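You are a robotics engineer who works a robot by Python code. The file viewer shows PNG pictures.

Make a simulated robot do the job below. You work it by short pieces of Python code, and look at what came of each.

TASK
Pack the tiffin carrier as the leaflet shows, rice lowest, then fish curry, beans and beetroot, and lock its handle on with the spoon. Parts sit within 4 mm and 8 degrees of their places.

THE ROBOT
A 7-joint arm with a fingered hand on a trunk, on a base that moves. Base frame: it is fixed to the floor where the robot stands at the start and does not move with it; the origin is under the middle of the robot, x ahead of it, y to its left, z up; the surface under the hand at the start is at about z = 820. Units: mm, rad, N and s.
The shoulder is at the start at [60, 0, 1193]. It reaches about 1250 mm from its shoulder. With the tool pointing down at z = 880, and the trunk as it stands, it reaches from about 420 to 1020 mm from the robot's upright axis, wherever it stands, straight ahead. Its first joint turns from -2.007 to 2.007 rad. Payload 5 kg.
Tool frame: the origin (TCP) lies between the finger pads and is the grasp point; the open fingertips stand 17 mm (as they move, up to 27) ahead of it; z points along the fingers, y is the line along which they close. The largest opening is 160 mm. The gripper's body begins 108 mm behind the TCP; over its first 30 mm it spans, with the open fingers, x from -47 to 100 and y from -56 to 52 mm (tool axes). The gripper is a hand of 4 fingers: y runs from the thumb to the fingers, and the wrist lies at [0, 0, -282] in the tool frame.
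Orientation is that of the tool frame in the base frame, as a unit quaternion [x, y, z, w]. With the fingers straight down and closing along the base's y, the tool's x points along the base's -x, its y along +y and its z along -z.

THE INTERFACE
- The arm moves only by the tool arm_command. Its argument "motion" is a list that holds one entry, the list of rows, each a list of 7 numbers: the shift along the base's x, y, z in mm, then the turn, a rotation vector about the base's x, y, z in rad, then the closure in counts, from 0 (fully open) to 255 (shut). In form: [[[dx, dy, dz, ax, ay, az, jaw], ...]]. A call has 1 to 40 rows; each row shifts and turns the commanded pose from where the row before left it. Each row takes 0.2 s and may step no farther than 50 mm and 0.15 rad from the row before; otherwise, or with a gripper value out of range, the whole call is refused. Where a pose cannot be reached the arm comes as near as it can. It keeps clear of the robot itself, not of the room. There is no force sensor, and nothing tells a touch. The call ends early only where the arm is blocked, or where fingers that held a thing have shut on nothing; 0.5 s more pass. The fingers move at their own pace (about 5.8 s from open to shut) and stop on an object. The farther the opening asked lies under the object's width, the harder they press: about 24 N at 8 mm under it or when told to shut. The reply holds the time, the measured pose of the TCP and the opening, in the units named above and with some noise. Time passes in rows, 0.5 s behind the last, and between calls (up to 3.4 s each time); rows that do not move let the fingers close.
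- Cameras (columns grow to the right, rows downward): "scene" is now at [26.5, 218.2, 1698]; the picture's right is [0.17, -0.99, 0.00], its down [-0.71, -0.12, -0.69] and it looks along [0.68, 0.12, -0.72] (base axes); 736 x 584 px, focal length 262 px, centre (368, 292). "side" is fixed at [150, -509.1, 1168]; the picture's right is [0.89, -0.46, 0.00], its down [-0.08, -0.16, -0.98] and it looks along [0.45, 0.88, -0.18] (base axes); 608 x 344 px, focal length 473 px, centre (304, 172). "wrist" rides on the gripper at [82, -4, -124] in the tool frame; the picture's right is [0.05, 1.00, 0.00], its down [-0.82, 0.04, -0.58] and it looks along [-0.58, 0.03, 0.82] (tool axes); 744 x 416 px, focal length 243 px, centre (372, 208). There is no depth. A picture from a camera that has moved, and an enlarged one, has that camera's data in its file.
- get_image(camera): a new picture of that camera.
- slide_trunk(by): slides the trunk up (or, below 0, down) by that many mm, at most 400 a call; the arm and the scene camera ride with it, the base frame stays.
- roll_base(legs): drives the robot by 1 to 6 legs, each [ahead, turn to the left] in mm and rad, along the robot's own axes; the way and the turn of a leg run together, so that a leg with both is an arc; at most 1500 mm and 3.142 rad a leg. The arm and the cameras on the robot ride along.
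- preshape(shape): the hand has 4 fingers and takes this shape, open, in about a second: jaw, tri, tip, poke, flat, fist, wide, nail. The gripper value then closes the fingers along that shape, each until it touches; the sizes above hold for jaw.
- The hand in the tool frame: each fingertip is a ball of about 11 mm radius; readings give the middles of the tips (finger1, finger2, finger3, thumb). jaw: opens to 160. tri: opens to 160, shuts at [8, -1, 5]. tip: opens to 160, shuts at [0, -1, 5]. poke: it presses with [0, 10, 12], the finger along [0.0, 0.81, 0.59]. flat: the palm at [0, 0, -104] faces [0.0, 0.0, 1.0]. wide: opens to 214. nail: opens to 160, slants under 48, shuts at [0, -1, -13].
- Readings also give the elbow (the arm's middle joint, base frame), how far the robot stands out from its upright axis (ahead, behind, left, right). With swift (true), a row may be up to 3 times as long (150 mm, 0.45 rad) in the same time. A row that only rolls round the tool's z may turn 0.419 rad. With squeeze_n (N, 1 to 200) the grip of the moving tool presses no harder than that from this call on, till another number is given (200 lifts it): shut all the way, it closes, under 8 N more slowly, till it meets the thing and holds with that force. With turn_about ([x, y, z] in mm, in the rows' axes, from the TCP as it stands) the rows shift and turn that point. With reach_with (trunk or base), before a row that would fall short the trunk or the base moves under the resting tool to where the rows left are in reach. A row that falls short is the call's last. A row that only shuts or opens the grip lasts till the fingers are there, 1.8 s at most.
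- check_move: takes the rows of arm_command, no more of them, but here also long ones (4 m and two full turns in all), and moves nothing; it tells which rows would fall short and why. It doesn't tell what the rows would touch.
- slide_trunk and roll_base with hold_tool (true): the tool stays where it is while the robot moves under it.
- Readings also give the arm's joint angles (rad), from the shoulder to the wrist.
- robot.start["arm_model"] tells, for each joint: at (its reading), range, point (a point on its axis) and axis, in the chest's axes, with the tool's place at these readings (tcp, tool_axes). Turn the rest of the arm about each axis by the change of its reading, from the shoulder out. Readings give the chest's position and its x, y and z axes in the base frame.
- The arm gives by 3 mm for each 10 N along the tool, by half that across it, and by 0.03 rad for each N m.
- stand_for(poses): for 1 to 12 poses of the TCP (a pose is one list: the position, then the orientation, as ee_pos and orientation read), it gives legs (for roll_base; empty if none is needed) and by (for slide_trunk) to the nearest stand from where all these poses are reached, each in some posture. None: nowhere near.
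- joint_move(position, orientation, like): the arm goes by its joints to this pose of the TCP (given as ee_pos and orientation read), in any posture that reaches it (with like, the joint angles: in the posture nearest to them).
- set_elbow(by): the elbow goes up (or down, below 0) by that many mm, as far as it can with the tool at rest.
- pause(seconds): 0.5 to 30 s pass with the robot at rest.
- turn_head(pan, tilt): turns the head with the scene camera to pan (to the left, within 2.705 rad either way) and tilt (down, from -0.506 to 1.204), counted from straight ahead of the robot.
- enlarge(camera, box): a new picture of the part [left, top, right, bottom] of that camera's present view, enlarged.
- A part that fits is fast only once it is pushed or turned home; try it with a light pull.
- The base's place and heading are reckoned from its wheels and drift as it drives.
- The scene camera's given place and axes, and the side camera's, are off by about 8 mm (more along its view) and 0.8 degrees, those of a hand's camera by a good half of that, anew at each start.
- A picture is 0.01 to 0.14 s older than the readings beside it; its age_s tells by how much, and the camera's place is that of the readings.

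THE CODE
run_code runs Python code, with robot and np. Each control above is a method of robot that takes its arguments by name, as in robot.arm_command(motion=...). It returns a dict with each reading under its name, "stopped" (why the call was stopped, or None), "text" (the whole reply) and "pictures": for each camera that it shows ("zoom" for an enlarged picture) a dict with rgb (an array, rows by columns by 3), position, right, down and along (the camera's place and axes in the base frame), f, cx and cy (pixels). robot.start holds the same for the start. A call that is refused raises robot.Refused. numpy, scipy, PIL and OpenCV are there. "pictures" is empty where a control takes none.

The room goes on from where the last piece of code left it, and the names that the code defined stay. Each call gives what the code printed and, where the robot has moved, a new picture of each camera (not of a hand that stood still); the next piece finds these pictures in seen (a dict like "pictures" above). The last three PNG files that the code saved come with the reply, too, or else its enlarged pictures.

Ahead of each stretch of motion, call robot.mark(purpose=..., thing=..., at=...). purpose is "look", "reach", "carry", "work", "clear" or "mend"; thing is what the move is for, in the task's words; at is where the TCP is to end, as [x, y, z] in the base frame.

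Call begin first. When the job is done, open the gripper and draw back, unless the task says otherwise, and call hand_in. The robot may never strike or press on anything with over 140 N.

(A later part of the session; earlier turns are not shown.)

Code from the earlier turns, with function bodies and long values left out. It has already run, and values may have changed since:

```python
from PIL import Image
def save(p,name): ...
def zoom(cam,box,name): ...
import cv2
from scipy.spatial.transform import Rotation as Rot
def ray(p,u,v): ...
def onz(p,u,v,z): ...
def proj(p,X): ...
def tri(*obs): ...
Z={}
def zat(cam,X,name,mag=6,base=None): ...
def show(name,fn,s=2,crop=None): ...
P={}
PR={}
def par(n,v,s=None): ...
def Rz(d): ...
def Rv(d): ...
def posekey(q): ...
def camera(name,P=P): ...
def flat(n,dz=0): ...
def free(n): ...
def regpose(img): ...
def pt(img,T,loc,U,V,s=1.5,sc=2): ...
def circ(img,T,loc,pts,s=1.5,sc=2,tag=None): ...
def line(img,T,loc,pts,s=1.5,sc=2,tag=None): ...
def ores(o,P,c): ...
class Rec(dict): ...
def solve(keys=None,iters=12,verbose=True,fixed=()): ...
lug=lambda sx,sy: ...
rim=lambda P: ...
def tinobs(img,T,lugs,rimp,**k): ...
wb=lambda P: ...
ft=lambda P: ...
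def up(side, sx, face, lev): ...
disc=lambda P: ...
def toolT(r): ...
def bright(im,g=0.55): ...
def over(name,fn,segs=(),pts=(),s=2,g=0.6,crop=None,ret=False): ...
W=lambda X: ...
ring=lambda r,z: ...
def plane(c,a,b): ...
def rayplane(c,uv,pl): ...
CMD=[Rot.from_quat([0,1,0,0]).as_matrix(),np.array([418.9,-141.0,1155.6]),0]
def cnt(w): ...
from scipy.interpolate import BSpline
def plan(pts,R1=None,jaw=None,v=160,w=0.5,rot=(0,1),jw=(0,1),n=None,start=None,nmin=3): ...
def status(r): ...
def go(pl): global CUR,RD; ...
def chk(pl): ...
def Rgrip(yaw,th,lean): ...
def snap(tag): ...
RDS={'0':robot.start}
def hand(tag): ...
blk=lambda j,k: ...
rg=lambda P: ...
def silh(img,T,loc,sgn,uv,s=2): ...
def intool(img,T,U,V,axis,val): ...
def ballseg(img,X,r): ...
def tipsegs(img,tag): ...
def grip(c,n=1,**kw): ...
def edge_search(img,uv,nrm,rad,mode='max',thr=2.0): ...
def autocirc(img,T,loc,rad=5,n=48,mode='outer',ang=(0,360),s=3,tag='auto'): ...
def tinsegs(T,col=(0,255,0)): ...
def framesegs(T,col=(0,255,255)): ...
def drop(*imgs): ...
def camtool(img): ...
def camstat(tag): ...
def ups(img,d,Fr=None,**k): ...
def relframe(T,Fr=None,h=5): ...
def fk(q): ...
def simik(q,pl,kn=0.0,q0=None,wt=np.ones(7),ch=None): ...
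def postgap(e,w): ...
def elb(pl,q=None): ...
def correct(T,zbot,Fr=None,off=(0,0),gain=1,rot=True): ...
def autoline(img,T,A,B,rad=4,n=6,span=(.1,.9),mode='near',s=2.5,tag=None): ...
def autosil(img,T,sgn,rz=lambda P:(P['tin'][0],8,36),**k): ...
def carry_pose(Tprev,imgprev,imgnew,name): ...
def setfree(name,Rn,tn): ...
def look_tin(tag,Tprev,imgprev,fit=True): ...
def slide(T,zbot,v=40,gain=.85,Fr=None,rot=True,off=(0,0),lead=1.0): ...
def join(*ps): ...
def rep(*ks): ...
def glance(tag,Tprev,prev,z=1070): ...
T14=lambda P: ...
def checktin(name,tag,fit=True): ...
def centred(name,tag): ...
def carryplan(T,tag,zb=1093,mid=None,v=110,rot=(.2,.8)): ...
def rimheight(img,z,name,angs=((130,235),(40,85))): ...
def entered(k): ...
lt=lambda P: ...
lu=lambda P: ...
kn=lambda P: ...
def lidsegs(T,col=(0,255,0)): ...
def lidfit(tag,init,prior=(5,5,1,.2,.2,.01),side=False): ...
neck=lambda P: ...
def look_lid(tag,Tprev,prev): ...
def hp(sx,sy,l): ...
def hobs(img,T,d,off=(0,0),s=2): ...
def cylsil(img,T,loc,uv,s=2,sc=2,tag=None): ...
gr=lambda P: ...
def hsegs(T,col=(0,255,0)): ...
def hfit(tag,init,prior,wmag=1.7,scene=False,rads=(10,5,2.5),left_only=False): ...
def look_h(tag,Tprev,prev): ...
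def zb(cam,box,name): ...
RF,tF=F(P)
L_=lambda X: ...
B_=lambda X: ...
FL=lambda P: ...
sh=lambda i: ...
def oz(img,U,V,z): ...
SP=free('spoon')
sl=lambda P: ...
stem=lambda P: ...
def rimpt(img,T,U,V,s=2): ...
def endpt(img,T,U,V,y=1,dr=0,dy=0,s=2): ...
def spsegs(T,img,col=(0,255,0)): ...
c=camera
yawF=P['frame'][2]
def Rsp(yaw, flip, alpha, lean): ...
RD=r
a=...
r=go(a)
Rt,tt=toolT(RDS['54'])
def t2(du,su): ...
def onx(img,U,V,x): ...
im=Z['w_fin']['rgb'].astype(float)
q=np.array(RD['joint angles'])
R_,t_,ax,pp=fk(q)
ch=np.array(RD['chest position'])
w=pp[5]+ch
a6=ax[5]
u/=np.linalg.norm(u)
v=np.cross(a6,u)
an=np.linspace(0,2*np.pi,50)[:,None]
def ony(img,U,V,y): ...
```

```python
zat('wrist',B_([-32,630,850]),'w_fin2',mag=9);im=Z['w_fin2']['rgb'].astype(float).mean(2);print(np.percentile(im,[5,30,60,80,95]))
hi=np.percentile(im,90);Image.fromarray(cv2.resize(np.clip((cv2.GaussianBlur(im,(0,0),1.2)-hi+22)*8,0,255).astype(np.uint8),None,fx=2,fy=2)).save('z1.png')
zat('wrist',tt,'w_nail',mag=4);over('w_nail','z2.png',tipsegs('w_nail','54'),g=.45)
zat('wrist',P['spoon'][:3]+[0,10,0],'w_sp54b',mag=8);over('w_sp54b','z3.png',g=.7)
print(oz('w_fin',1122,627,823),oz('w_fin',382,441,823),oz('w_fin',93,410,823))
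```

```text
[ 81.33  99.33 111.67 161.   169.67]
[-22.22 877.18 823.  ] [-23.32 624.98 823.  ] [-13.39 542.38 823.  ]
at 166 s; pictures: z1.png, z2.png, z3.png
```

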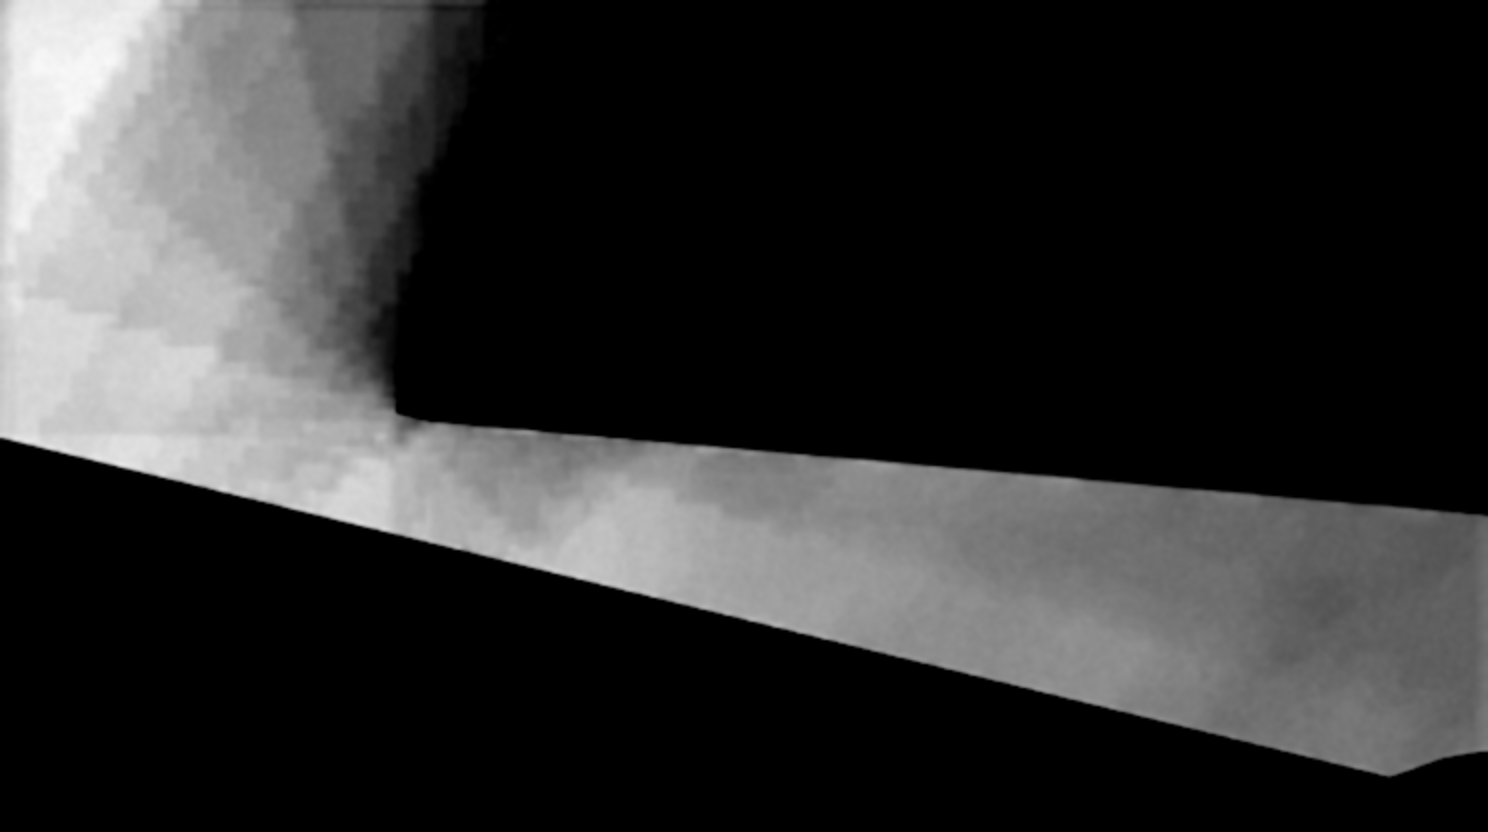

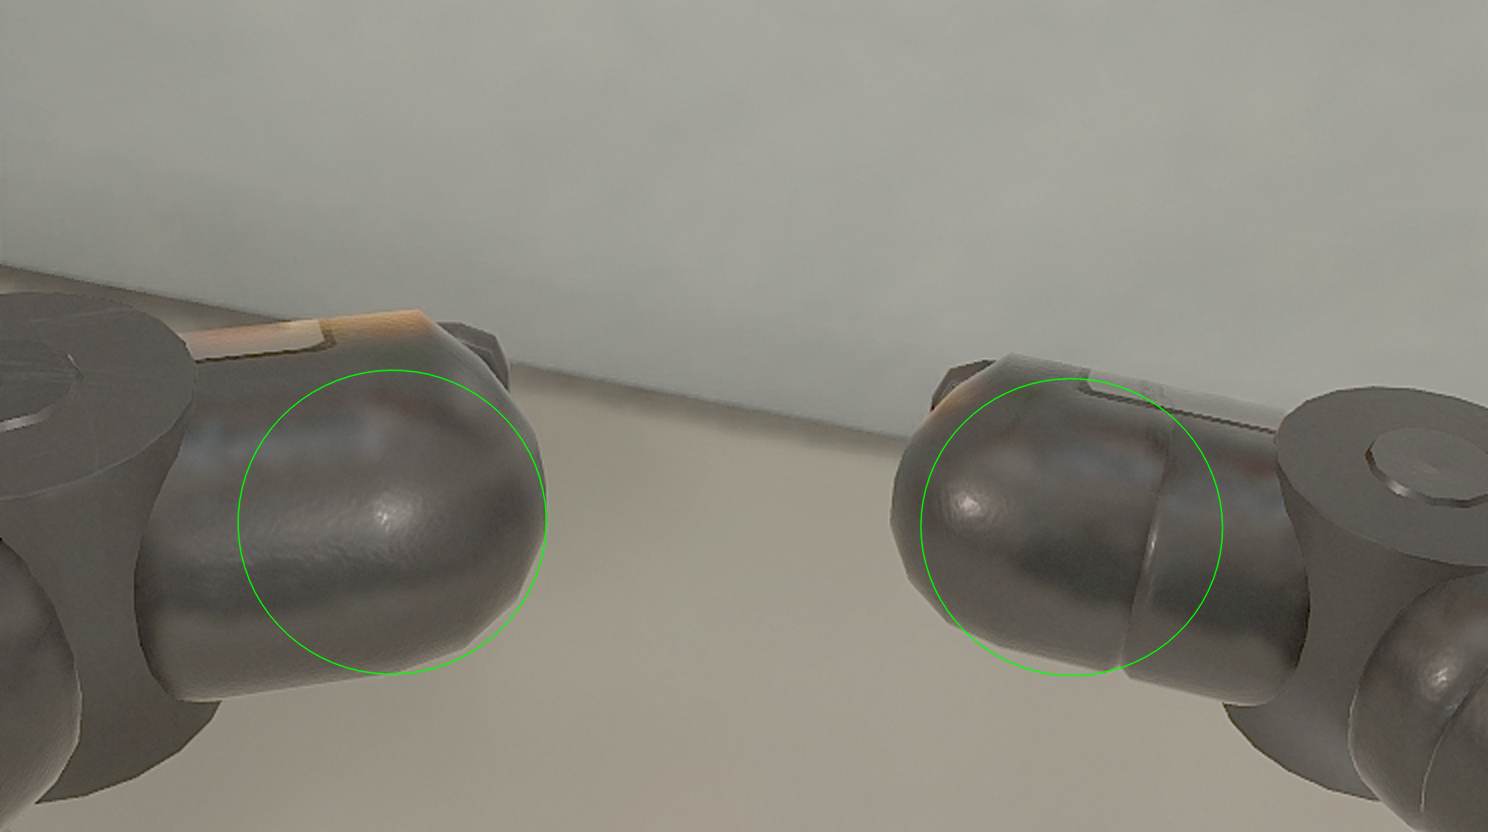

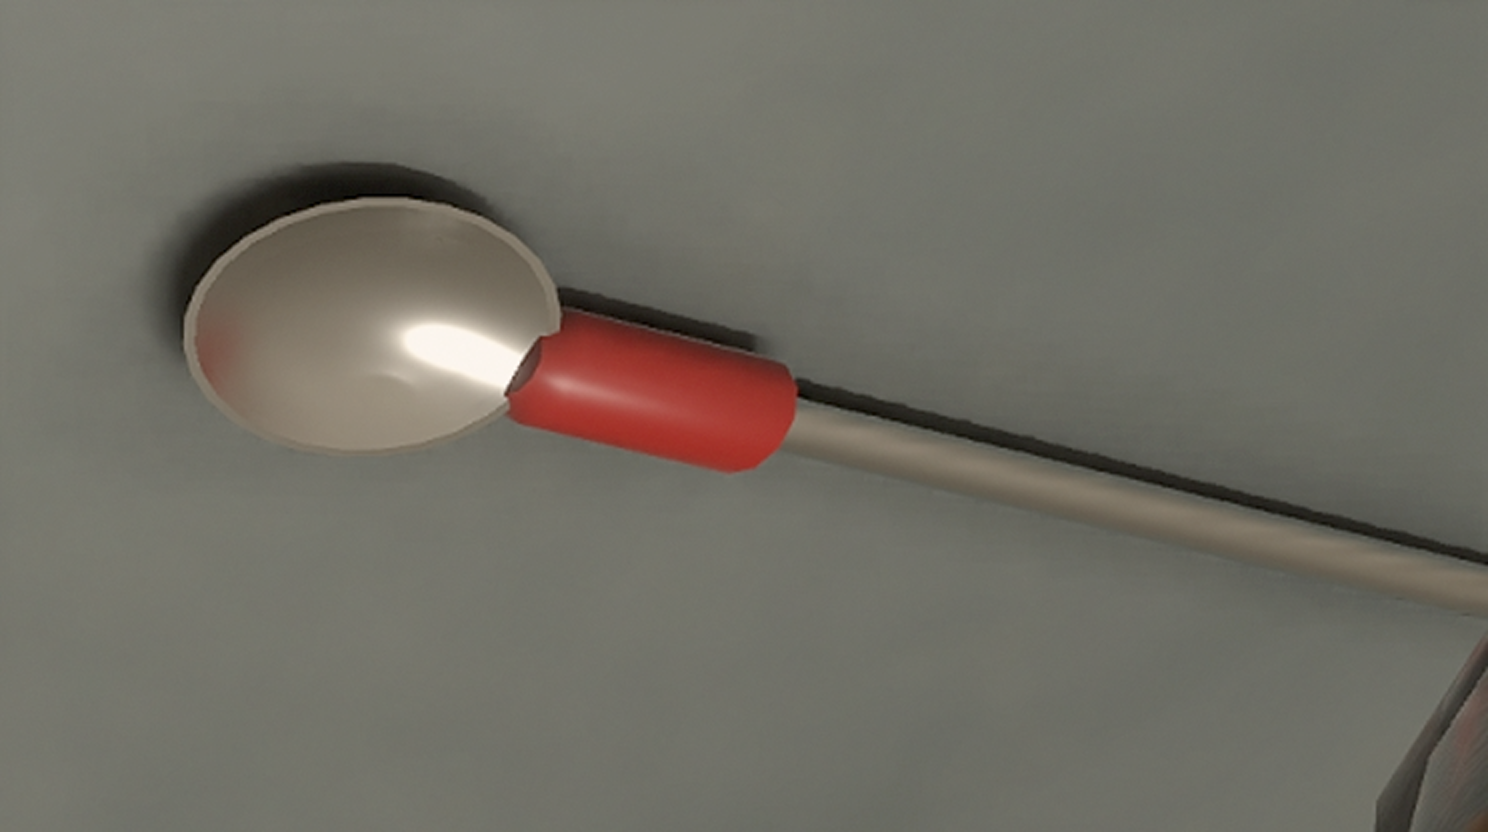

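```python
img='w_sp54b'
cylsil(img,SP,sl,[(600,317),(570,436)]);cylsil(img,SP,sl,[(750,355),(720,470)])
cylsil(img,SP,stem,[(830,404),(817,456)]);cylsil(img,SP,stem,[(1450,562),(1440,604)])
for uv in [(184,335),(380,197),(345,456),(555,290),(250,230),(225,415),(470,424)]: rimpt(img,SP,*uv)
endpt(img,SP,797,395,1,dr=-1.5);endpt('w_spoon0',SP,992,405,1,dr=-1.5);endpt(img,SP,536,365,-1,dr=-1.5);endpt('w_spoon0',SP,826,418,-1,dr=-1.5)
solve(['spoon','sd',posekey(Z[img]),posekey(Z['w_spoon0'])]);rep('spoon','sd');print(L_(P['spoon'][:3]))
def caps(pts,r,n=5):
    o=[]
    for a,b in zip(pts[:-1],pts[1:]): o+=[list(np.array(a)+(np.array(b)-a)*s)+[r] for s in np.linspace(0,1,n)]
    return o
HM=dict(f1=caps([(30,42,-108),(30,79.7,-66.7),(30,106.9,-34.8),(30,123.2,-13.9)],12.5),f3=caps([(-30,42,-108),(-30,78.5,-65),(-30,105,-32.5),(-30,121,-11.5)],12.5),
 f2=caps([(0,42,-108),(0,67.5,-55.7),(0,46.3,-20)],12.5)+[[0,23.4,-11.7,11]],th=caps([(0,-42,-108),(0,-69.6,-57.2),(0,-49.6,-21)],14.5)+[[0,-26.3,-14.2,13]],
 palm=[[x,y,z,17] for x in(-33,0,33) for y in(-40,0,36) for z in(-118,-150)],cam=[[86,-4,-127,20],[-54,0,-134,12],[-54,0,-146,12]],neck=caps([(0,0,-170),(0,0,-210)],32)+[[0,0,-232,44]])
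HN=sum([[k]*len(v) for k,v in HM.items()],[]);HS=np.array(sum(HM.values(),[]),float)
def seg2(p,a,b):
    a,b=np.array(a,float),np.array(b,float);s=np.clip((p-a)@(b-a)/((b-a)@(b-a)),0,1);return np.linalg.norm(p-a-s[:,None]*(b-a),axis=1)
def rng_(v,a,b): return np.maximum(0,np.maximum(a-v,v-b))
def boxd(X,lo,hi): return np.linalg.norm(np.maximum(0,np.maximum(np.array(lo)-X,X-np.array(hi))),axis=1)
def envd(X):
    p=X[:,[0,2]];A,B,C=(-202,823),(-23.4,823),(-84.4,1029.6)
    h=p[:,1]-823;ins=(h>0)&(p[:,0]<-23.4-.295*h)&(p[:,0]>-202+.569*h)
    return dict(wall=153.3-X[:,0],leaf=np.hypot(np.maximum(0,seg2(p,(-203.5,824.4),(-55.5,1084.4))-2),rng_(X[:,1],542.5,964)),
      fin=np.hypot(np.where(ins,0,np.minimum(seg2(p,B,C),seg2(p,A,C))),rng_(X[:,1],625,628.5)),
      shelf=np.minimum(boxd(X,(-217,-900,1180),(150,-178,1201)),boxd(X,(-220,-215,0),(-178,-175,1700))),
      tiffin=np.minimum(np.hypot(np.maximum(0,np.hypot(X[:,0],X[:,1])-57),rng_(X[:,2],0,1045)),np.minimum(boxd(X,(-15,-64,0),(15,64,1091)),boxd(X,(-8,-48,0),(8,48,1133)))))
def spheres(R,p,q=None,spoon=None):
    X=HS[:,:3]@R.T+p;r=HS[:,3];N=list(HN)
    if q is not None:
        _,_,ax,pp=fk(q);ch=np.array(RD['chest position']);w,e=pp[5]+ch,pp[3]+ch
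        A=[w+ax[5]*12,w-ax[5]*12]+[w+(e-w)*s for s in np.linspace(.1,1,10)];X=np.vstack([X,A]);r=np.r_[r,46,46,np.linspace(50,68,10)];N+=['wrist']*2+['fore']*10
    if spoon is not None: X=np.vstack([X,spoon[:,:3]@R.T+p]);r=np.r_[r,spoon[:,3]];N+=['spoon']*len(spoon)
    return L_(X),r,N
def clear(R,p,q=None,spoon=None):
    X,r,N=spheres(R,p,q,spoon);return {k:(round(float((d-r).min()),1),N[int((d-r).argmin())]) for k,d in envd(X).items()}
from scipy.optimize import minimize
for flip in (160,170,180,183,190,200):
  for lean in (0,8,15):
    R=Rsp(yawF,flip,-4,lean)
    def f(v):
        X,r,N=spheres(R,B_([v[0],640,v[1]]));X2=X.copy();X2[:,1]=626;d=envd(X);d2=envd(X2)['fin']-r;m=np.array([n!='f1' for n in N])
        return -min((d['wall']-r).min(),(d['leaf']-r).min(),d2[m].min())
    o=minimize(f,[58,1015],method='Nelder-Mead');print(flip,lean,o.x.round(1),round(-o.fun,1))
sp=P['spoon'][:3]
for flip in (178.5,181,183):
  for al in (0,-4,-8):
    R=Rsp(yawF,flip,al,-3.5);p=sp-R@[0,-.5,-6];pl=plan([p],R);q=simik(RD['joint angles'],pl)[-1][0];print(flip,al,clear(R,p,q))
```

```text
{'w_beet': (0.52, 0.7), 'w_base': (0.38, 0.7), 'w_tip': (0.27, 0.5), 'w_spoon0': (0.6, 1.6), 'd_spoon0': (0.62, 1.2), 's_spoon0': (0.45, 0.9), 'w_sp54b': (1.12, 2.4)}
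spoon [663.11 638.74 826.71  -1.12  -1.72   6.  ] +- [0.34 0.55 0.32 0.23 0.67 0.15]
sd [  6.26  15.92   2.63 155.   -33.41  20.57  14.9    1.72] +- [0.09 0.17 0.09 2.   0.31 0.19 0.16 0.28]
[ 47.23 637.73 826.71]
160 0 [ 57.3 984.5] 16.1
160 8 [  62.  1000.7] 19.8
160 15 [  67.1 1005.2] 22.9
170 0 [ 59.1 998.2] 11.2
170 8 [  63.7 1015.3] 15.0
170 15 [  68.6 1022.2] 18.6
180 0 [  60.2 1012. ] 9.0
180 8 [  65. 1029.] 12.9
180 15 [  69.8 1035.9] 16.5
183 0 [  60.7 1013.8] 8.6
183 8 [  65.6 1030.3] 12.4
183 15 [  70.5 1036.6] 16.0
190 0 [  62.2 1015. ] 8.1
190 8 [  67.  1031.3] 12.0
190 15 [  72.  1037.3] 15.6
200 0 [  63.6 1016.3] 9.8
200 8 [  68.6 1031.3] 13.6
200 15 [  73.5 1036.5] 17.3
178.5 0 {'wall': (19.5, 'th'), 'leaf': (23.2, 'fore'), 'fin': (1.5, 'f1'), 'shelf': (371.1, 'fore'), 'tiffin': (223.6, 'fore')}
178.5 -4 {'wall': (19.5, 'th'), 'leaf': (31.7, 'fore'), 'fin': (2.0, 'f1'), 'shelf': (349.1, 'fore'), 'tiffin': (204.7, 'fore')}
178.5 -8 {'wall': (19.5, 'th'), 'leaf': (35.4, 'fore'), 'fin': (2.4, 'f1'), 'shelf': (327.7, 'fore'), 'tiffin': (186.4, 'fore')}
181 0 {'wall': (19.5, 'th'), 'leaf': (23.1, 'fore'), 'fin': (6.4, 'f1'), 'shelf': (370.5, 'fore'), 'tiffin': (222.7, 'fore')}
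181 -4 {'wall': (19.5, 'th'), 'leaf': (31.6, 'fore'), 'fin': (7.4, 'f1'), 'shelf': (348.5, 'fore'), 'tiffin': (203.6, 'fore')}
181 -8 {'wall': (19.5, 'th'), 'leaf': (35.3, 'fore'), 'fin': (7.7, 'f1'), 'shelf': (327.0, 'fore'), 'tiffin': (185.3, 'fore')}
183 0 {'wall': (19.6, 'th'), 'leaf': (23.0, 'fore'), 'fin': (9.6, 'f1'), 'shelf': (370.1, 'fore'), 'tiffin': (222.0, 'fore')}
183 -4 {'wall': (19.6, 'th'), 'leaf': (31.5, 'fore'), 'fin': (9.4, 'f2'), 'shelf': (348.0, 'fore'), 'tiffin': (202.8, 'fore')}
183 -8 {'wall': (19.6, 'th'), 'leaf': (35.3, 'fore'), 'fin': (9.1, 'f2'), 'shelf': (326.6, 'fore'), 'tiffin': (184.4, 'fore')}
at 166 s; pictures: none, as the robot has not moved
```

```python
def kpose(k): return Rsp(yawF,k[3],k[4],k[5]),B_(k[:3])
def kcurve(K,m=400):
    K=np.array(K,float);d=min(2,len(K)-1);kn=np.r_[[0]*d,np.linspace(0,1,len(K)-d+1),[1]*d];return BSpline(kn,K,d)(np.linspace(0,1,m))
def rowsfrom(Rs,pos,jaw,start=None):
    R0,p0,j0=start or CMD;Rs=[R0]+list(Rs[1:]);pos=np.vstack([p0,pos[1:]]);jaw=j0 if jaw is None else jaw;j=np.linspace(j0,jaw,len(pos))
    rows=np.array([np.r_[pos[i+1]-pos[i],Rot.from_matrix(Rs[i+1]@Rs[i].T).as_rotvec(),j[i+1]] for i in range(len(pos)-1)])
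    assert np.linalg.norm(rows[:,:3],axis=1).max()<49.5 and np.linalg.norm(rows[:,3:6],axis=1).max()<.148
    return dict(rows=rows,end=[Rs[-1],pos[-1],jaw],pos=pos,Rs=Rs)
def kplan(K,vel=(120,120),jaw=None,start=None,wr=3.5):
    S=kcurve(K);L=np.r_[0,np.cumsum(np.linalg.norm(np.diff(S*[1,1,1,wr,wr,wr],axis=0),axis=1))]
    v=np.interp(L/L[-1],np.linspace(0,1,len(vel)),vel);v=np.minimum(v,np.sqrt(2*160*(np.minimum(L,L[-1]-L)+.3)))
    T=np.r_[0,np.cumsum(np.diff(L)/((v[1:]+v[:-1])/2))];n=int(np.ceil(T[-1]/.2));Ks=np.column_stack([np.interp(np.linspace(0,T[-1],n+1),T,S[:,i]) for i in range(6)])
    Rs,ps=zip(*[kpose(k) for k in Ks]);pl=rowsfrom(Rs,np.array(ps),jaw,start);pl['K']=Ks;return pl
def sweep(pl,q=None,spoon=None,show=False):
    o=simik(RD['joint angles'] if q is None else q,pl);best={}
    for i,(R,p,(q_,_,_)) in enumerate(zip(pl['Rs'],pl['pos'],o)):
        cl=clear(R,p,q_,spoon)
        if show: print(i,L_(p).round(0),{k:v for k,v in cl.items() if v[0]<40})
        for k,v in cl.items():
            if k not in best or v[0]<best[k][0]: best[k]=v+(i,)
    print('n',len(pl['rows']),best,'q',o[-1][0]);return o[-1][0]
K0=[-10,350,1070,100,0,0];KE=[48.5,637,862,182,-4,-3.5]
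Ki=np.array([[48,470,1005,142,-2,8],[66,600,1000,158,-4,10],[55,630,925,178,-4,0]],float)
def cost(v):
    K=Ki.copy();K[:,[0,1,2,3,5]]+=v.reshape(3,5);S=kcurve([K0,*K,KE],60);cst=0
    for k in S[10:]:
        X,r,N=spheres(*kpose(k));d=envd(X);cst+=sum(np.exp(-((d[e]-r).min()-14)/3) for e in('wall','leaf','fin'))
    return cst+((v.reshape(3,5)/[12,20,15,8,4])**2).sum()
o=minimize(cost,np.zeros(15),method='L-BFGS-B',options=dict(maxiter=25,eps=.05));Kin=Ki.copy();Kin[:,[0,1,2,3,5]]+=o.x.reshape(3,5);print(Kin.round(1))
pin=kplan([K0,*Kin,KE],vel=(150,130,90,60));sweep(pin,show=True);chk(pin)
```

```text
[[  59.6  461.8  998.1  141.9   -2.     9.9]
 [  66.7  586.5 1000.7  160.    -4.    12.7]
 [  45.2  625.9  928.4  179.9   -4.     1.1]]
0 [ -10.  350. 1070.] {}
1 [  -8.  353. 1068.] {}
2 [  -5.  359. 1065.] {}
3 [   1.  368. 1059.] {}
4 [   8.  380. 1051.] {}
5 [  17.  396. 1042.] {'leaf': (37.8, 'f1')}
6 [  25.  411. 1034.] {'leaf': (31.1, 'f1')}
7 [  33.  427. 1026.] {'leaf': (25.8, 'f1')}
8 [  40.  443. 1019.] {'leaf': (22.3, 'f1')}
9 [  47.  459. 1013.] {'leaf': (20.9, 'f1')}
10 [  53.  476. 1007.] {'leaf': (21.5, 'f1')}
11 [  58.  492. 1003.] {'wall': (34.6, 'th'), 'leaf': (23.5, 'f1')}
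12 [  62.  510. 1000.] {'wall': (29.4, 'th'), 'leaf': (24.5, 'f1')}
13 [ 63. 528. 999.] {'wall': (26.4, 'th'), 'leaf': (23.7, 'f1'), 'fin': (32.7, 'f3')}
14 [ 64. 545. 999.] {'wall': (24.5, 'th'), 'leaf': (23.5, 'f1'), 'fin': (26.9, 'f3')}
15 [ 64. 561. 996.] {'wall': (22.9, 'th'), 'leaf': (24.9, 'f1'), 'fin': (22.9, 'f3')}
16 [ 63. 576. 992.] {'wall': (21.8, 'th'), 'leaf': (26.7, 'f1'), 'fin': (20.5, 'f3')}
17 [ 62. 588. 985.] {'wall': (21.2, 'th'), 'leaf': (28.8, 'f1'), 'fin': (19.1, 'f3')}
18 [ 60. 597. 977.] {'wall': (21.0, 'th'), 'leaf': (30.3, 'f1'), 'fin': (16.0, 'f1')}
19 [ 57. 604. 968.] {'wall': (21.3, 'th'), 'leaf': (31.6, 'f1'), 'fin': (15.1, 'f1')}
20 [ 54. 610. 958.] {'wall': (21.9, 'th'), 'leaf': (33.0, 'f1'), 'fin': (14.9, 'f3')}
21 [ 52. 615. 947.] {'wall': (22.2, 'th'), 'leaf': (35.4, 'f1'), 'fin': (14.3, 'f3')}
22 [ 50. 619. 936.] {'wall': (22.3, 'th'), 'leaf': (38.9, 'f1'), 'fin': (14.2, 'f3')}
23 [ 49. 623. 924.] {'wall': (22.0, 'th'), 'fin': (14.5, 'f3')}
24 [ 48. 626. 912.] {'wall': (21.6, 'th'), 'fin': (14.7, 'f1')}
25 [ 48. 629. 900.] {'wall': (20.9, 'th'), 'fin': (13.9, 'f1')}
26 [ 48. 632. 889.] {'wall': (20.0, 'th'), 'fin': (13.1, 'f1')}
27 [ 48. 634. 877.] {'wall': (18.9, 'th'), 'fin': (12.1, 'f1')}
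28 [ 48. 636. 867.] {'wall': (17.9, 'th'), 'fin': (11.1, 'f1')}
29 [ 49. 637. 862.] {'wall': (17.4, 'th'), 'fin': (10.7, 'f1')}
n 29 {'wall': (17.4, 'th', 29), 'leaf': (20.9, 'f1', 9), 'fin': (10.7, 'f1', 29), 'shelf': (144.7, 'fore', 0), 'tiffin': (205.9, 'th', 0)} q [-0.37  1.37  1.04  1.01 -1.01  1.21 -2.09]
29 every row is in reach
fingertips at the last pose, as now bent (base frame): [[548.0, 587.0, 881.0], [641.0, 633.0, 876.0], [542.0, 647.0, 881.0], [690.0, 641.0, 875.0]]
at 166 s; pictures: scene, wrist, side
```

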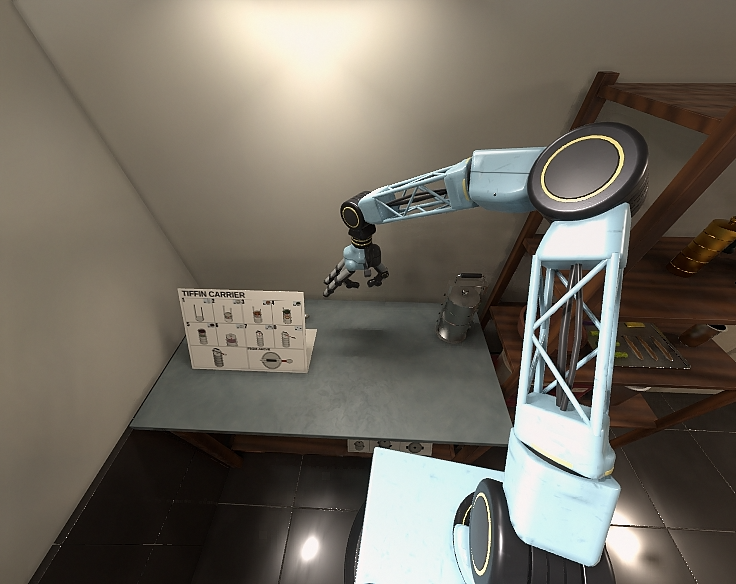

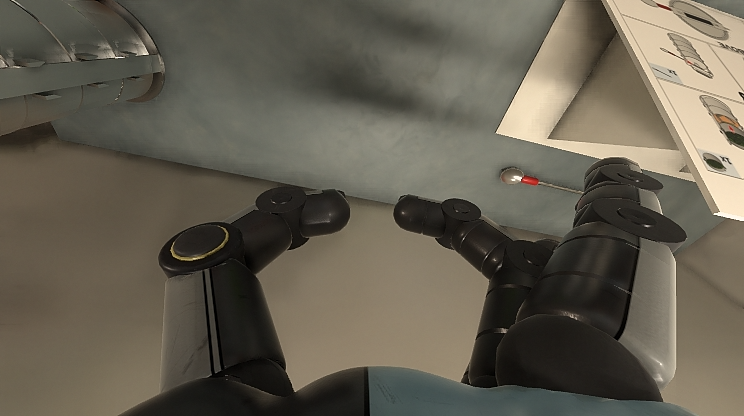

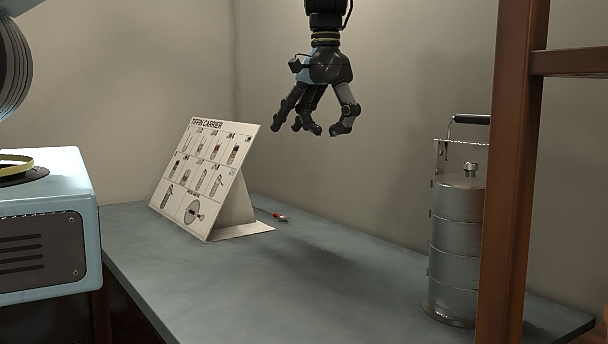

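```python
def kplanS(S,vel=(120,120),jaw=None,start=None,wr=3.5):
    L=np.r_[0,np.cumsum(np.linalg.norm(np.diff(S*[1,1,1,wr,wr,wr],axis=0),axis=1))]
    v=np.interp(L/L[-1],np.linspace(0,1,len(vel)),vel);v=np.minimum(v,np.sqrt(2*160*(np.minimum(L,L[-1]-L)+.3)))
    T=np.r_[0,np.cumsum(np.diff(L)/((v[1:]+v[:-1])/2))];n=int(np.ceil(T[-1]/.2));Ks=np.column_stack([np.interp(np.linspace(0,T[-1],n+1),T,S[:,i]) for i in range(6)])
    Rs,ps=zip(*[kpose(k) for k in Ks]);pl=rowsfrom(Rs,np.array(ps),jaw,start);pl['K']=Ks;return pl
Sin=kcurve([K0,*Kin,KE]);isp=int(np.argmax(Sin[:,2]<938))
p1=kplanS(Sin[:isp+1],vel=(150,140,110,65));sweep(p1)
robot.mark(purpose='reach',thing='spoon',at=[663.1,638.7,821])
r=go(p1);snap('55')
def envsegs():
    S=[[(-202,625,823),(-23.4,625,823),(-84.4,625,1029.6)],[(-23.4,628.5,823),(-84.4,628.5,1029.6)],[(-202,542.5,823),(-13.5,542.5,823),(-13.5,900,823)],[(-201.6,542.5,823.8),(-53.9,542.5,1083.4),(-53.9,964,1083.4)],[(153.3,500,820.4),(153.3,900,820.4)]]
    return [(B_(s),(0,255,255)) for s in S]
Rt,tt=toolT(r)
zat('side',tt+[-40,0,0],'d_55',mag=3);zat('wrist',B_([-10,640,850]),'w_55',mag=1.8);zat('scene',tt+[-20,0,150],'s_55',mag=4)
over('d_55','z1.png',envsegs(),g=.55);over('w_55','z2.png',envsegs()+spsegs(SP,'w_55'),g=.6);over('s_55','z3.png',envsegs(),g=.6)
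```

```text
n 22 {'wall': (21.0, 'th', 17), 'leaf': (20.9, 'f1', 9), 'fin': (14.1, 'f3', 21), 'shelf': (144.7, 'fore', 0), 'tiffin': (205.9, 'th', 0)} q [-0.31  1.22  1.03  1.18 -1.04  1.16 -1.89]
t 170.8 stopped None pos [667.6 620.2 938.6] err [-1.17  0.28  1.25] rot err deg [ 0.08 -0.02 -0.09] w 25.6
 tips [[29.8, 125.6, -15.1], [0.6, 23.8, -12.1], [-30.3, 124.4, -15.5], [0.0, -26.3, -14.2]] q [-0.311, 1.215, 1.025, 1.19, -1.035, 1.154, -1.883] elbow [500.7, 180.0, 1344.6] chest [-0.2, 0.2, 1192.4]
at 171 s; pictures: scene, wrist, side, z1.png, z2.png, z3.png
```

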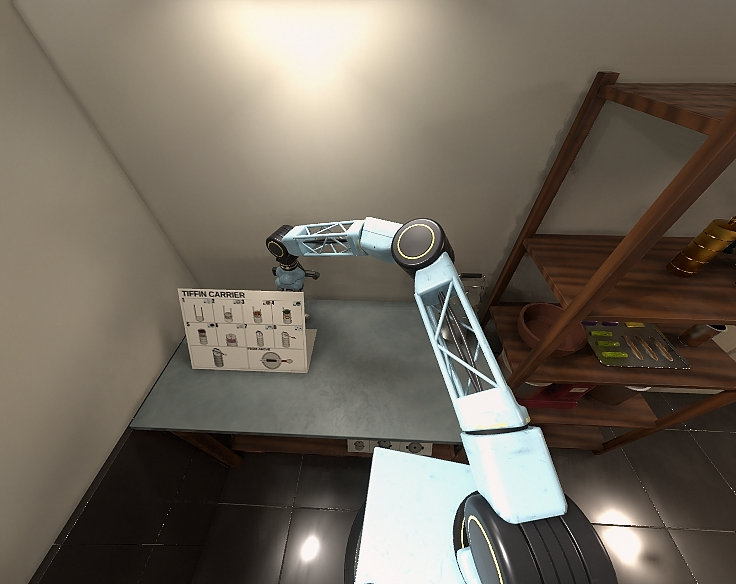

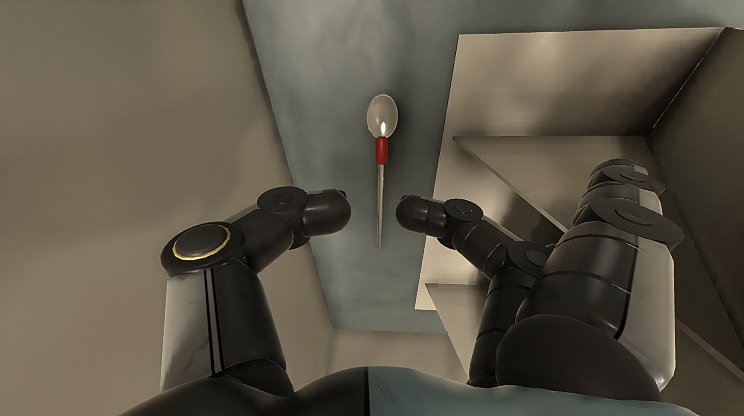

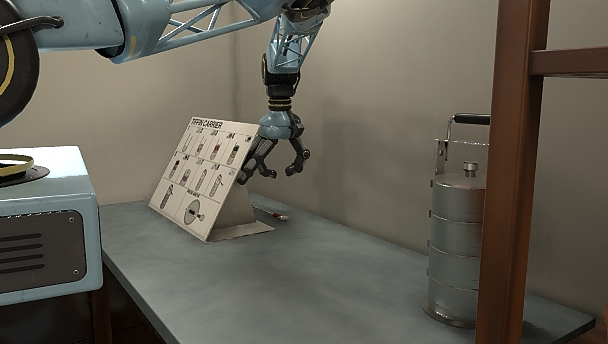

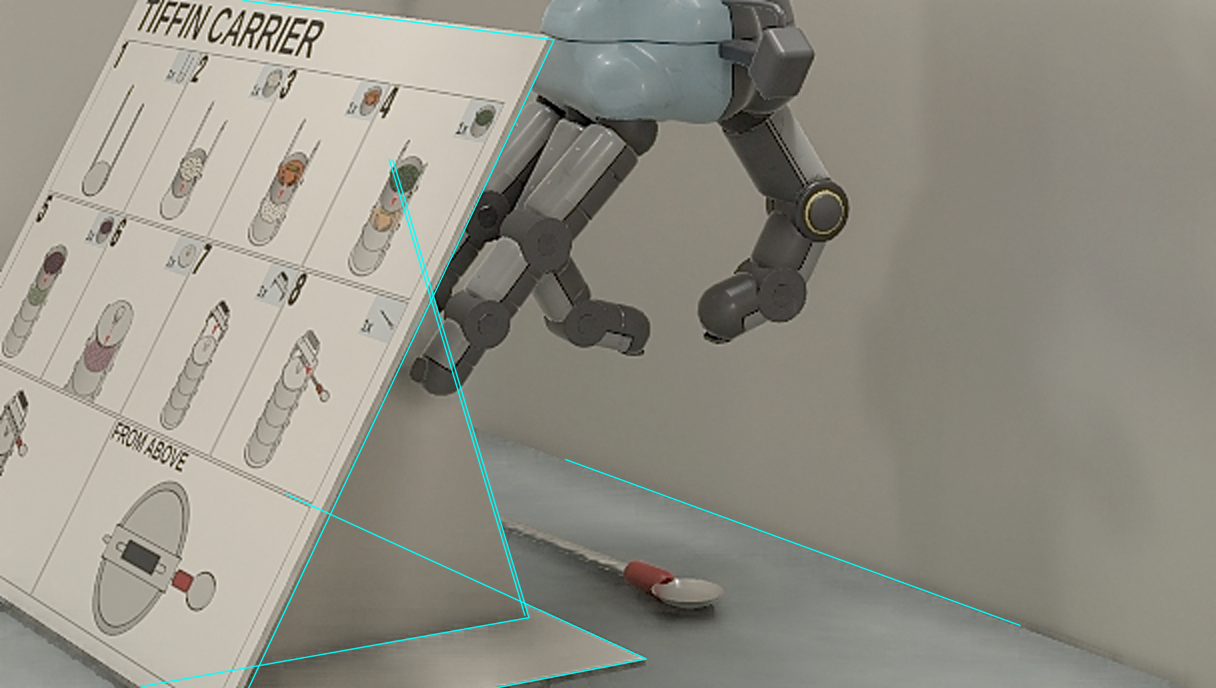

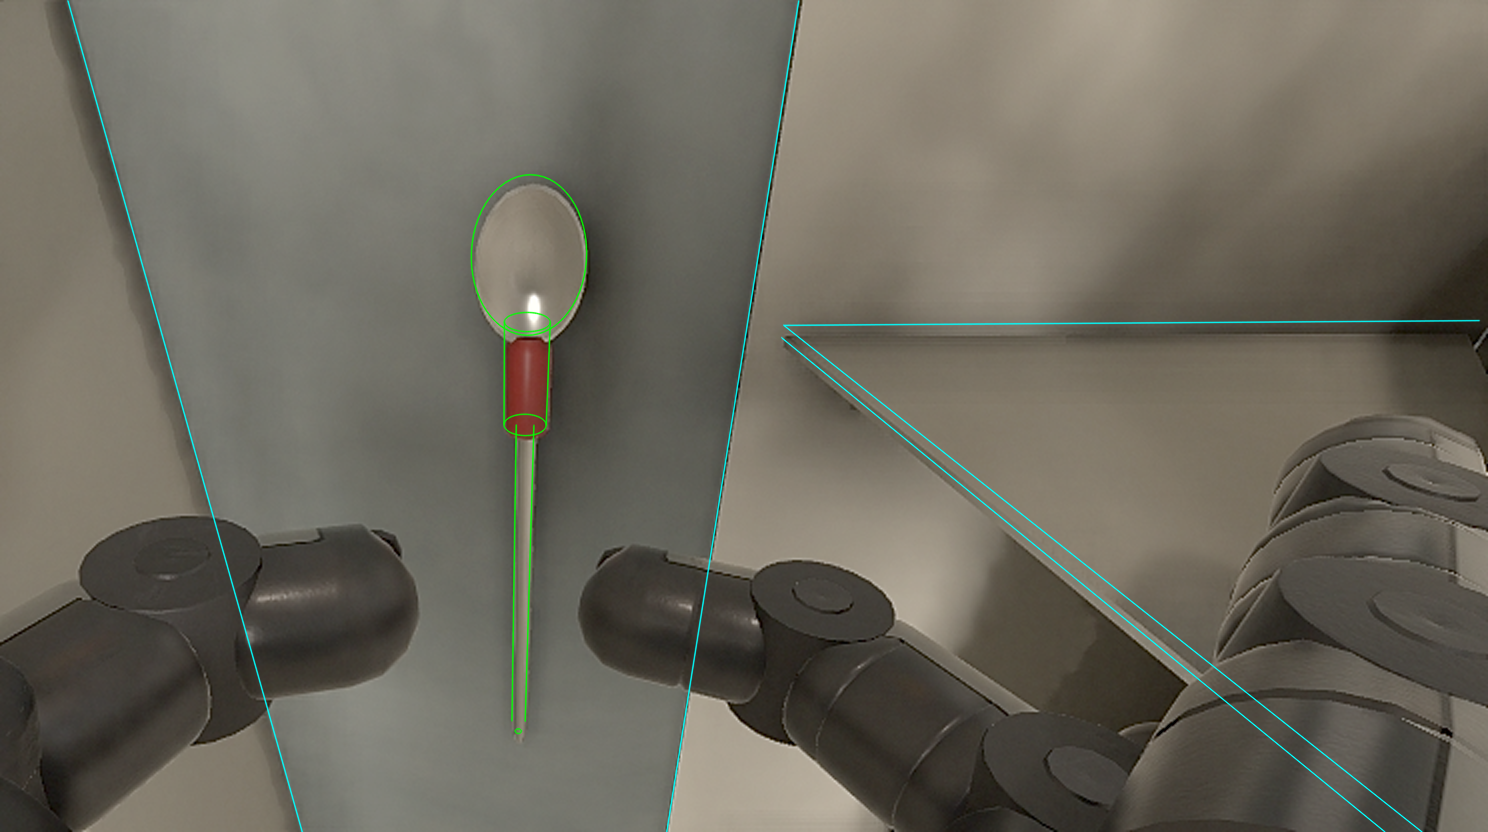

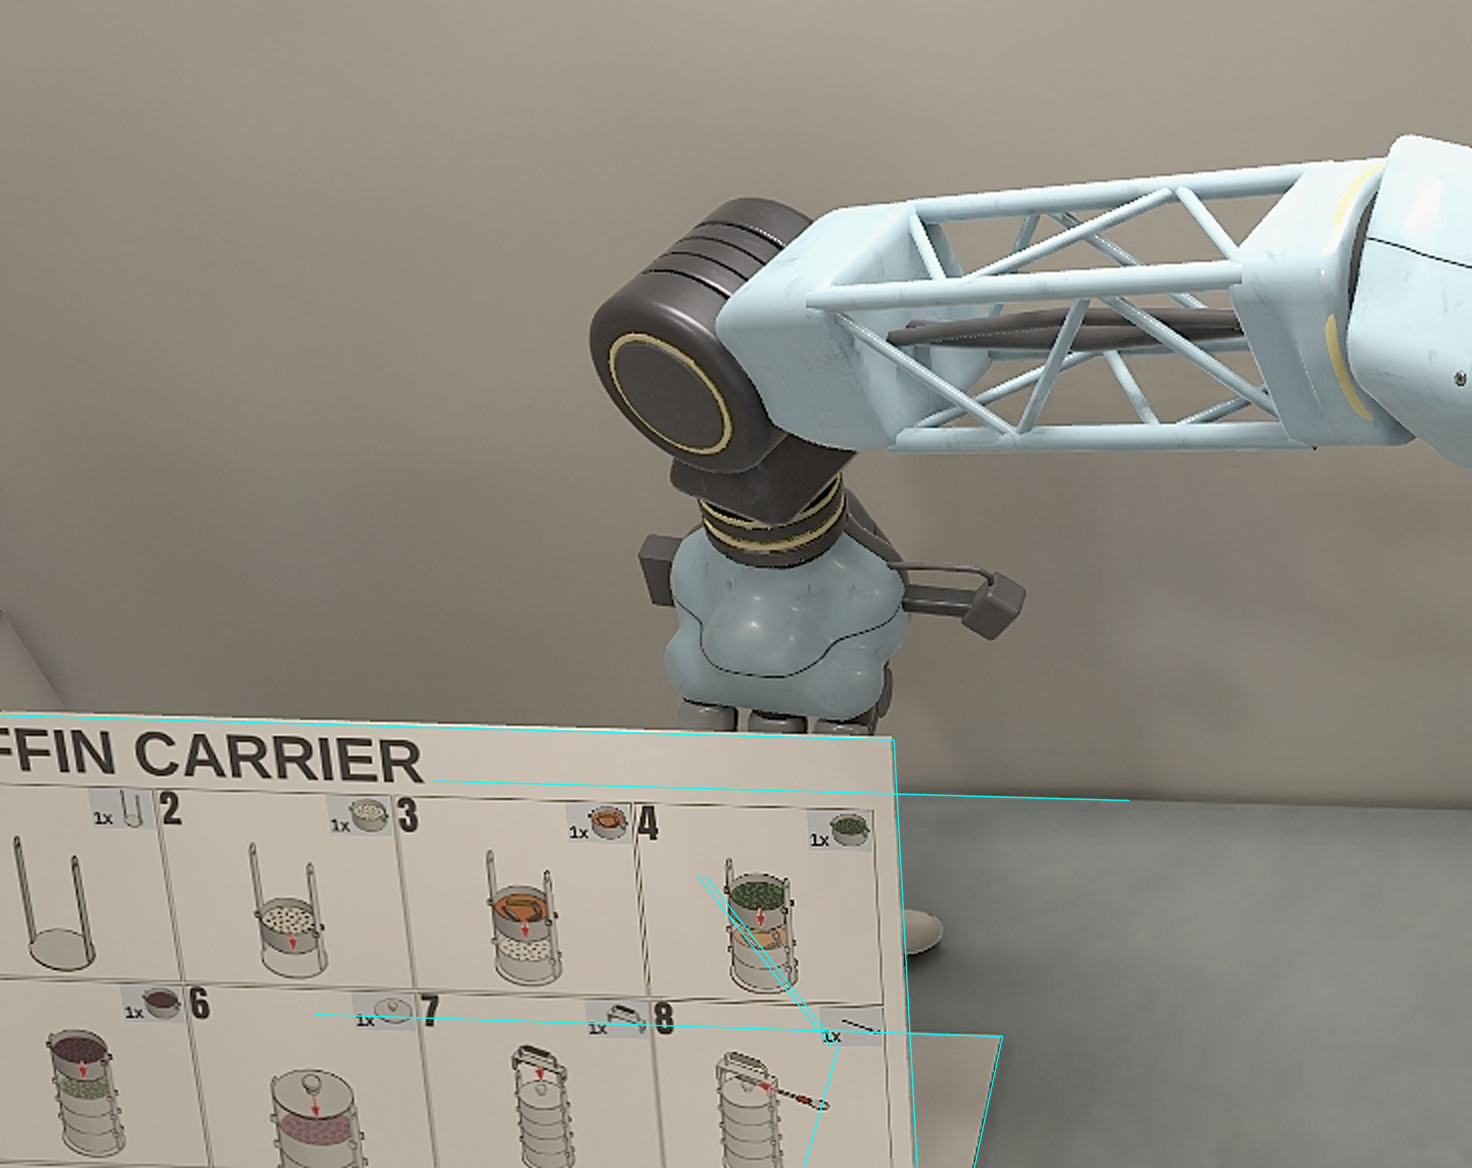

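```python
Rs_,ts_=SP(P)
zat('wrist',ts_+Rs_@[0,-12,0],'w_55a',mag=4.5);zat('wrist',ts_+Rs_@[0,120,0],'w_55b',mag=8)
over('w_55a','z1.png',g=.6);over('w_55b','z2.png',g=.6)
```

```text
at 171 s; pictures: z1.png, z2.png
```

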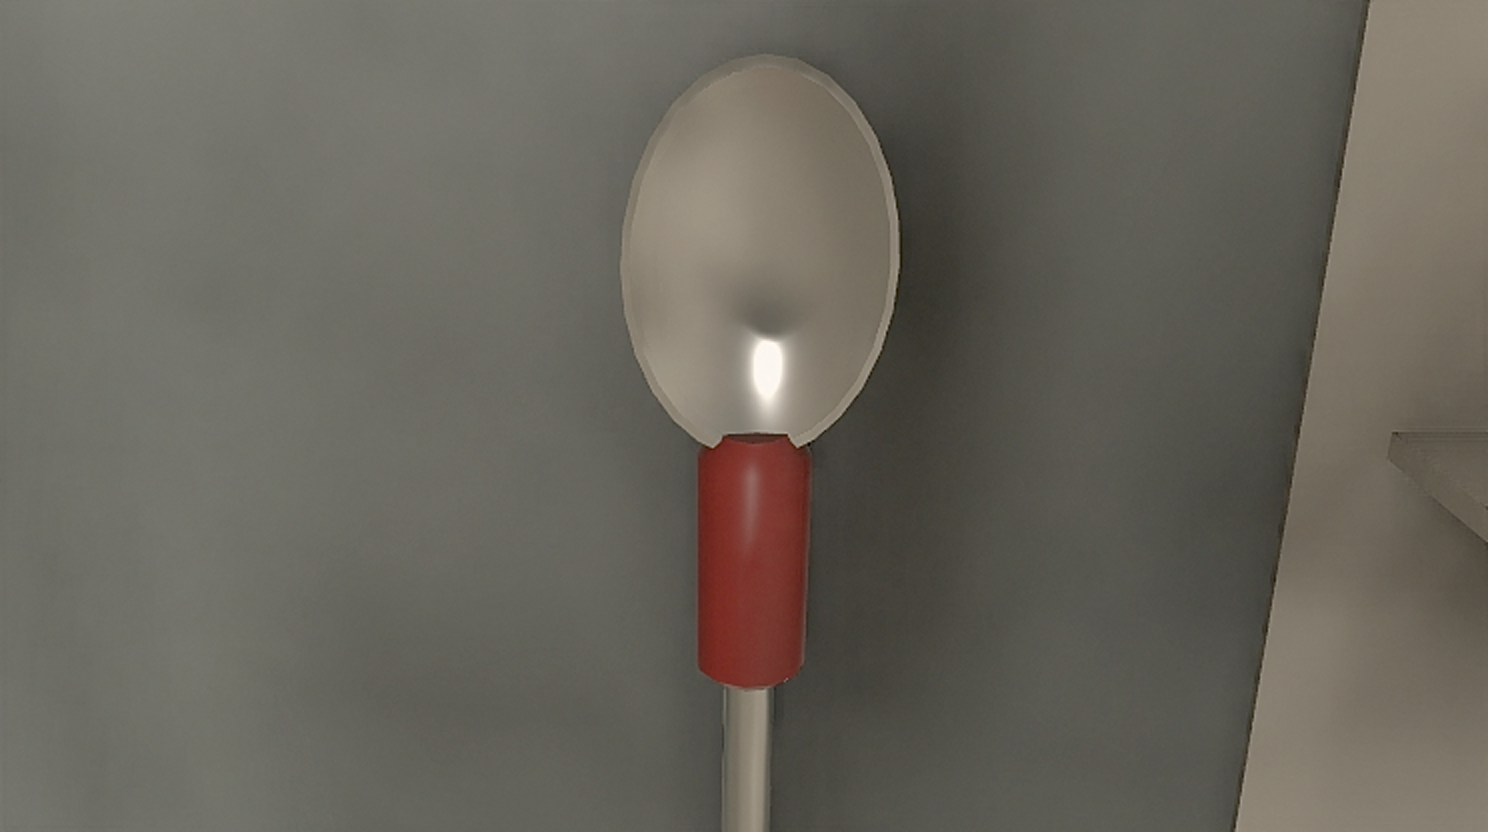

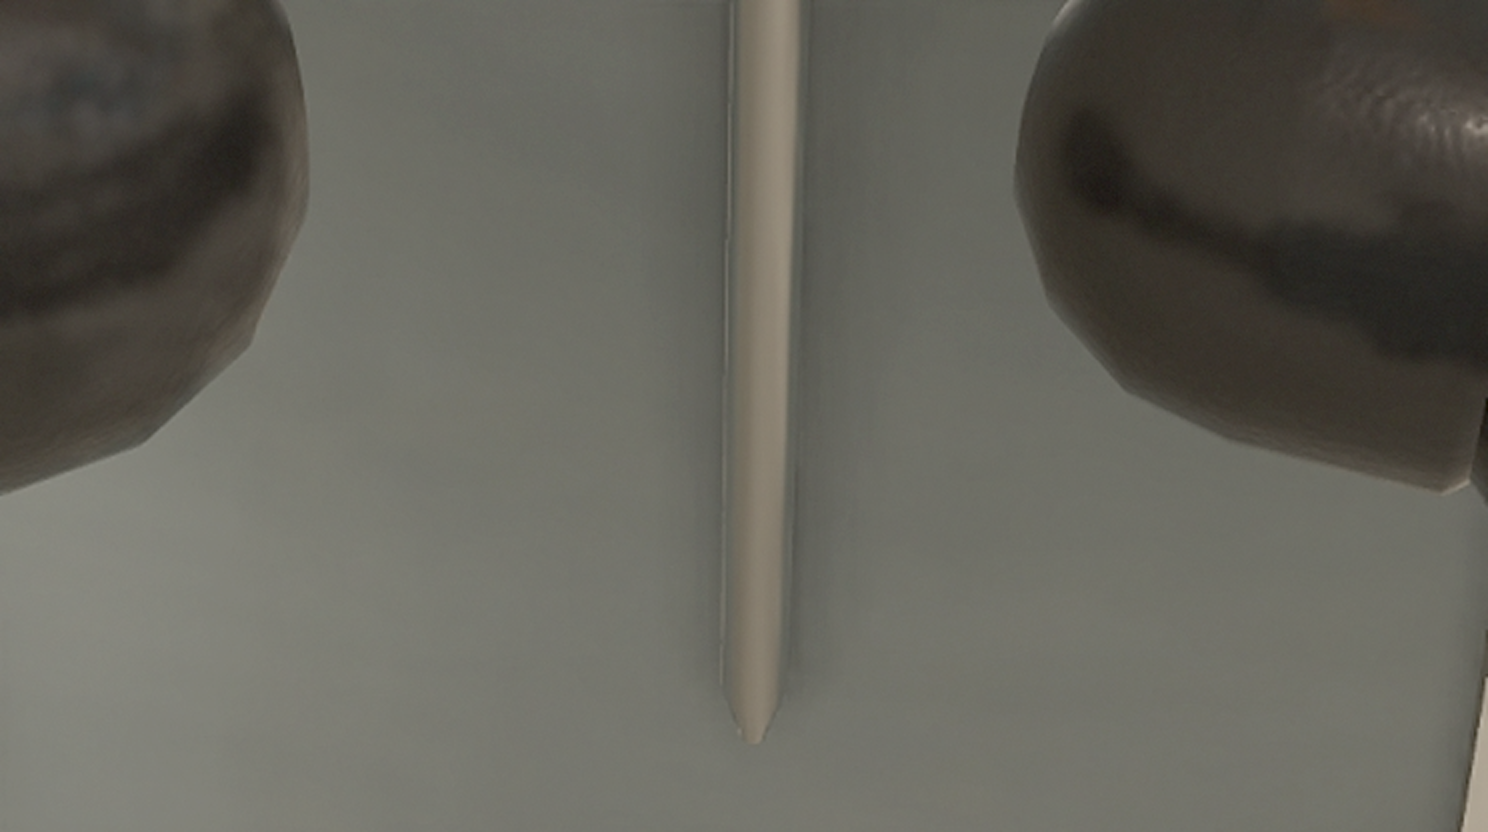

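```python
img='w_55a'
cylsil(img,SP,sl,[(698,470),(812,470)]);cylsil(img,SP,sl,[(698,655),(805,655)])
cylsil(img,SP,stem,[(722,720),(775,720)],s=1.5)
for uv in [(621,258),(900,245),(768,54),(665,105),(855,105),(660,398),(855,398)]: rimpt(img,SP,*uv)
endpt(img,SP,752,690,1,dr=-1.5);endpt(img,SP,755,443,-1,dr=-1.5)
img='w_55b';cylsil(img,SP,stem,[(729,60),(811,60)],s=1.5);cylsil(img,SP,stem,[(720,660),(788,660)],s=1.5)
pt(img,SP,lambda P:[0,P['sd'][3],0],752,736);PR['sd'][1][3]=10
par('fin',[-23.4,625.5,3])
pt('w_55a',FL,lambda P:[P['fin'][0],P['fin'][1],823],1392,433);pt('w_55a',FL,lambda P:[P['fin'][0],P['fin'][1]+P['fin'][2],823],1388,461)
pt('w_sp54',FL,lambda P:[P['fin'][0],P['fin'][1],823],842,172);pt('w_spoon0',FL,lambda P:[P['fin'][0],P['fin'][1],823],1043,110);pt('d_spoon0',FL,lambda P:[P['fin'][0],P['fin'][1],823],400,508)
ks=[posekey(Z[i]) for i in ('w_55a','w_sp54b','w_spoon0')]
solve(['spoon','sd','fin']+ks);rep('spoon','sd','fin',*ks);print(L_(P['spoon'][:3]))
def intool(img,X):  # place in tool axes, as the wrist camera sees it
    q=Z[img];k=posekey(q);n=P.get(k,np.zeros(6));R,t=camtool(img);o=camera(img)['position']
    Xn=(np.array(X)-o)@Rv(n[3:])+o-n[:3];return (Xn-t)@R,Xn
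print(intool('w_55a',P['spoon'][:3]),L_(intool('w_55a',P['spoon'][:3])[1]),L_(intool('w_55a',B_([P['fin'][0],P['fin'][1],823]))[1]))
# where the wrist camera sees the two tips' inner faces
R,t=camtool('w_55b');k=posekey(Z['w_55b']);sv=P[k].copy();P[k][:]=0
for uv in ((309,175),(1015,170)):
    o,d=ray(camera('w_55b'),uv[0]/2,uv[1]/2);o=R.T@(o-t);d=R.T@d;print(o+d*(-13-o[2])/d[2])
P[k][:]=sv;print(RD['robot x, y, heading'] if 'robot x, y, heading' in RD else '')
```

```text
{'w_beet': (0.52, 0.8), 'w_base': (0.36, 0.7), 'w_tip': (0.27, 0.5), 'w_spoon0': (0.76, 2.2), 'd_spoon0': (0.78, 1.3), 's_spoon0': (0.68, 1.3), 'w_sp54b': (1.48, 3.5), 'w_55a': (0.82, 1.8), 'w_55b': (0.68, 1.5), 'w_sp54': (0.69, 1.0)}
spoon [663.21 639.3  826.57  -1.11  -1.93   5.96] +- [0.22 0.4  0.25 0.18 0.59 0.08]
sd [  6.31  15.73   3.02 158.16 -33.6   20.74  14.75   1.83] +- [0.07 0.13 0.05 0.76 0.23 0.14 0.1  0.28]
fin [-23.57 626.06   3.26] +- [0.23 0.3  0.23]
n_wrist_670.3_531.4_1056.0 [ 0.54 -1.09 -0.47 -0.13 -0.06 -0.  ] +- [0.32 0.35 0.41 0.07 0.07 0.07]
n_wrist_567.2_317.2_1194.5 [-0.27  0.28  0.12  0.06  0.03  0.07] +- [0.4  0.43 0.46 0.05 0.06 0.06]
n_wrist_337.3_-145.1_1279.5 [ 0.5   0.36  0.66 -0.02 -0.05 -0.03] +- [0.36 0.17 0.21 0.02 0.04 0.02]
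[ 47.39 638.27 826.57]
(array([-10.16,   9.13, 112.15]), array([662.4 , 640.93, 827.32])) [ 46.8  639.99 827.32] [-24.16 627.79 823.77]
[ -0.75 -13.03 -13.  ]
[  0.78  12.79 -13.  ]
[-1.1, 0.9, -0.006]
at 171 s; pictures: none, as the robot has not moved
```

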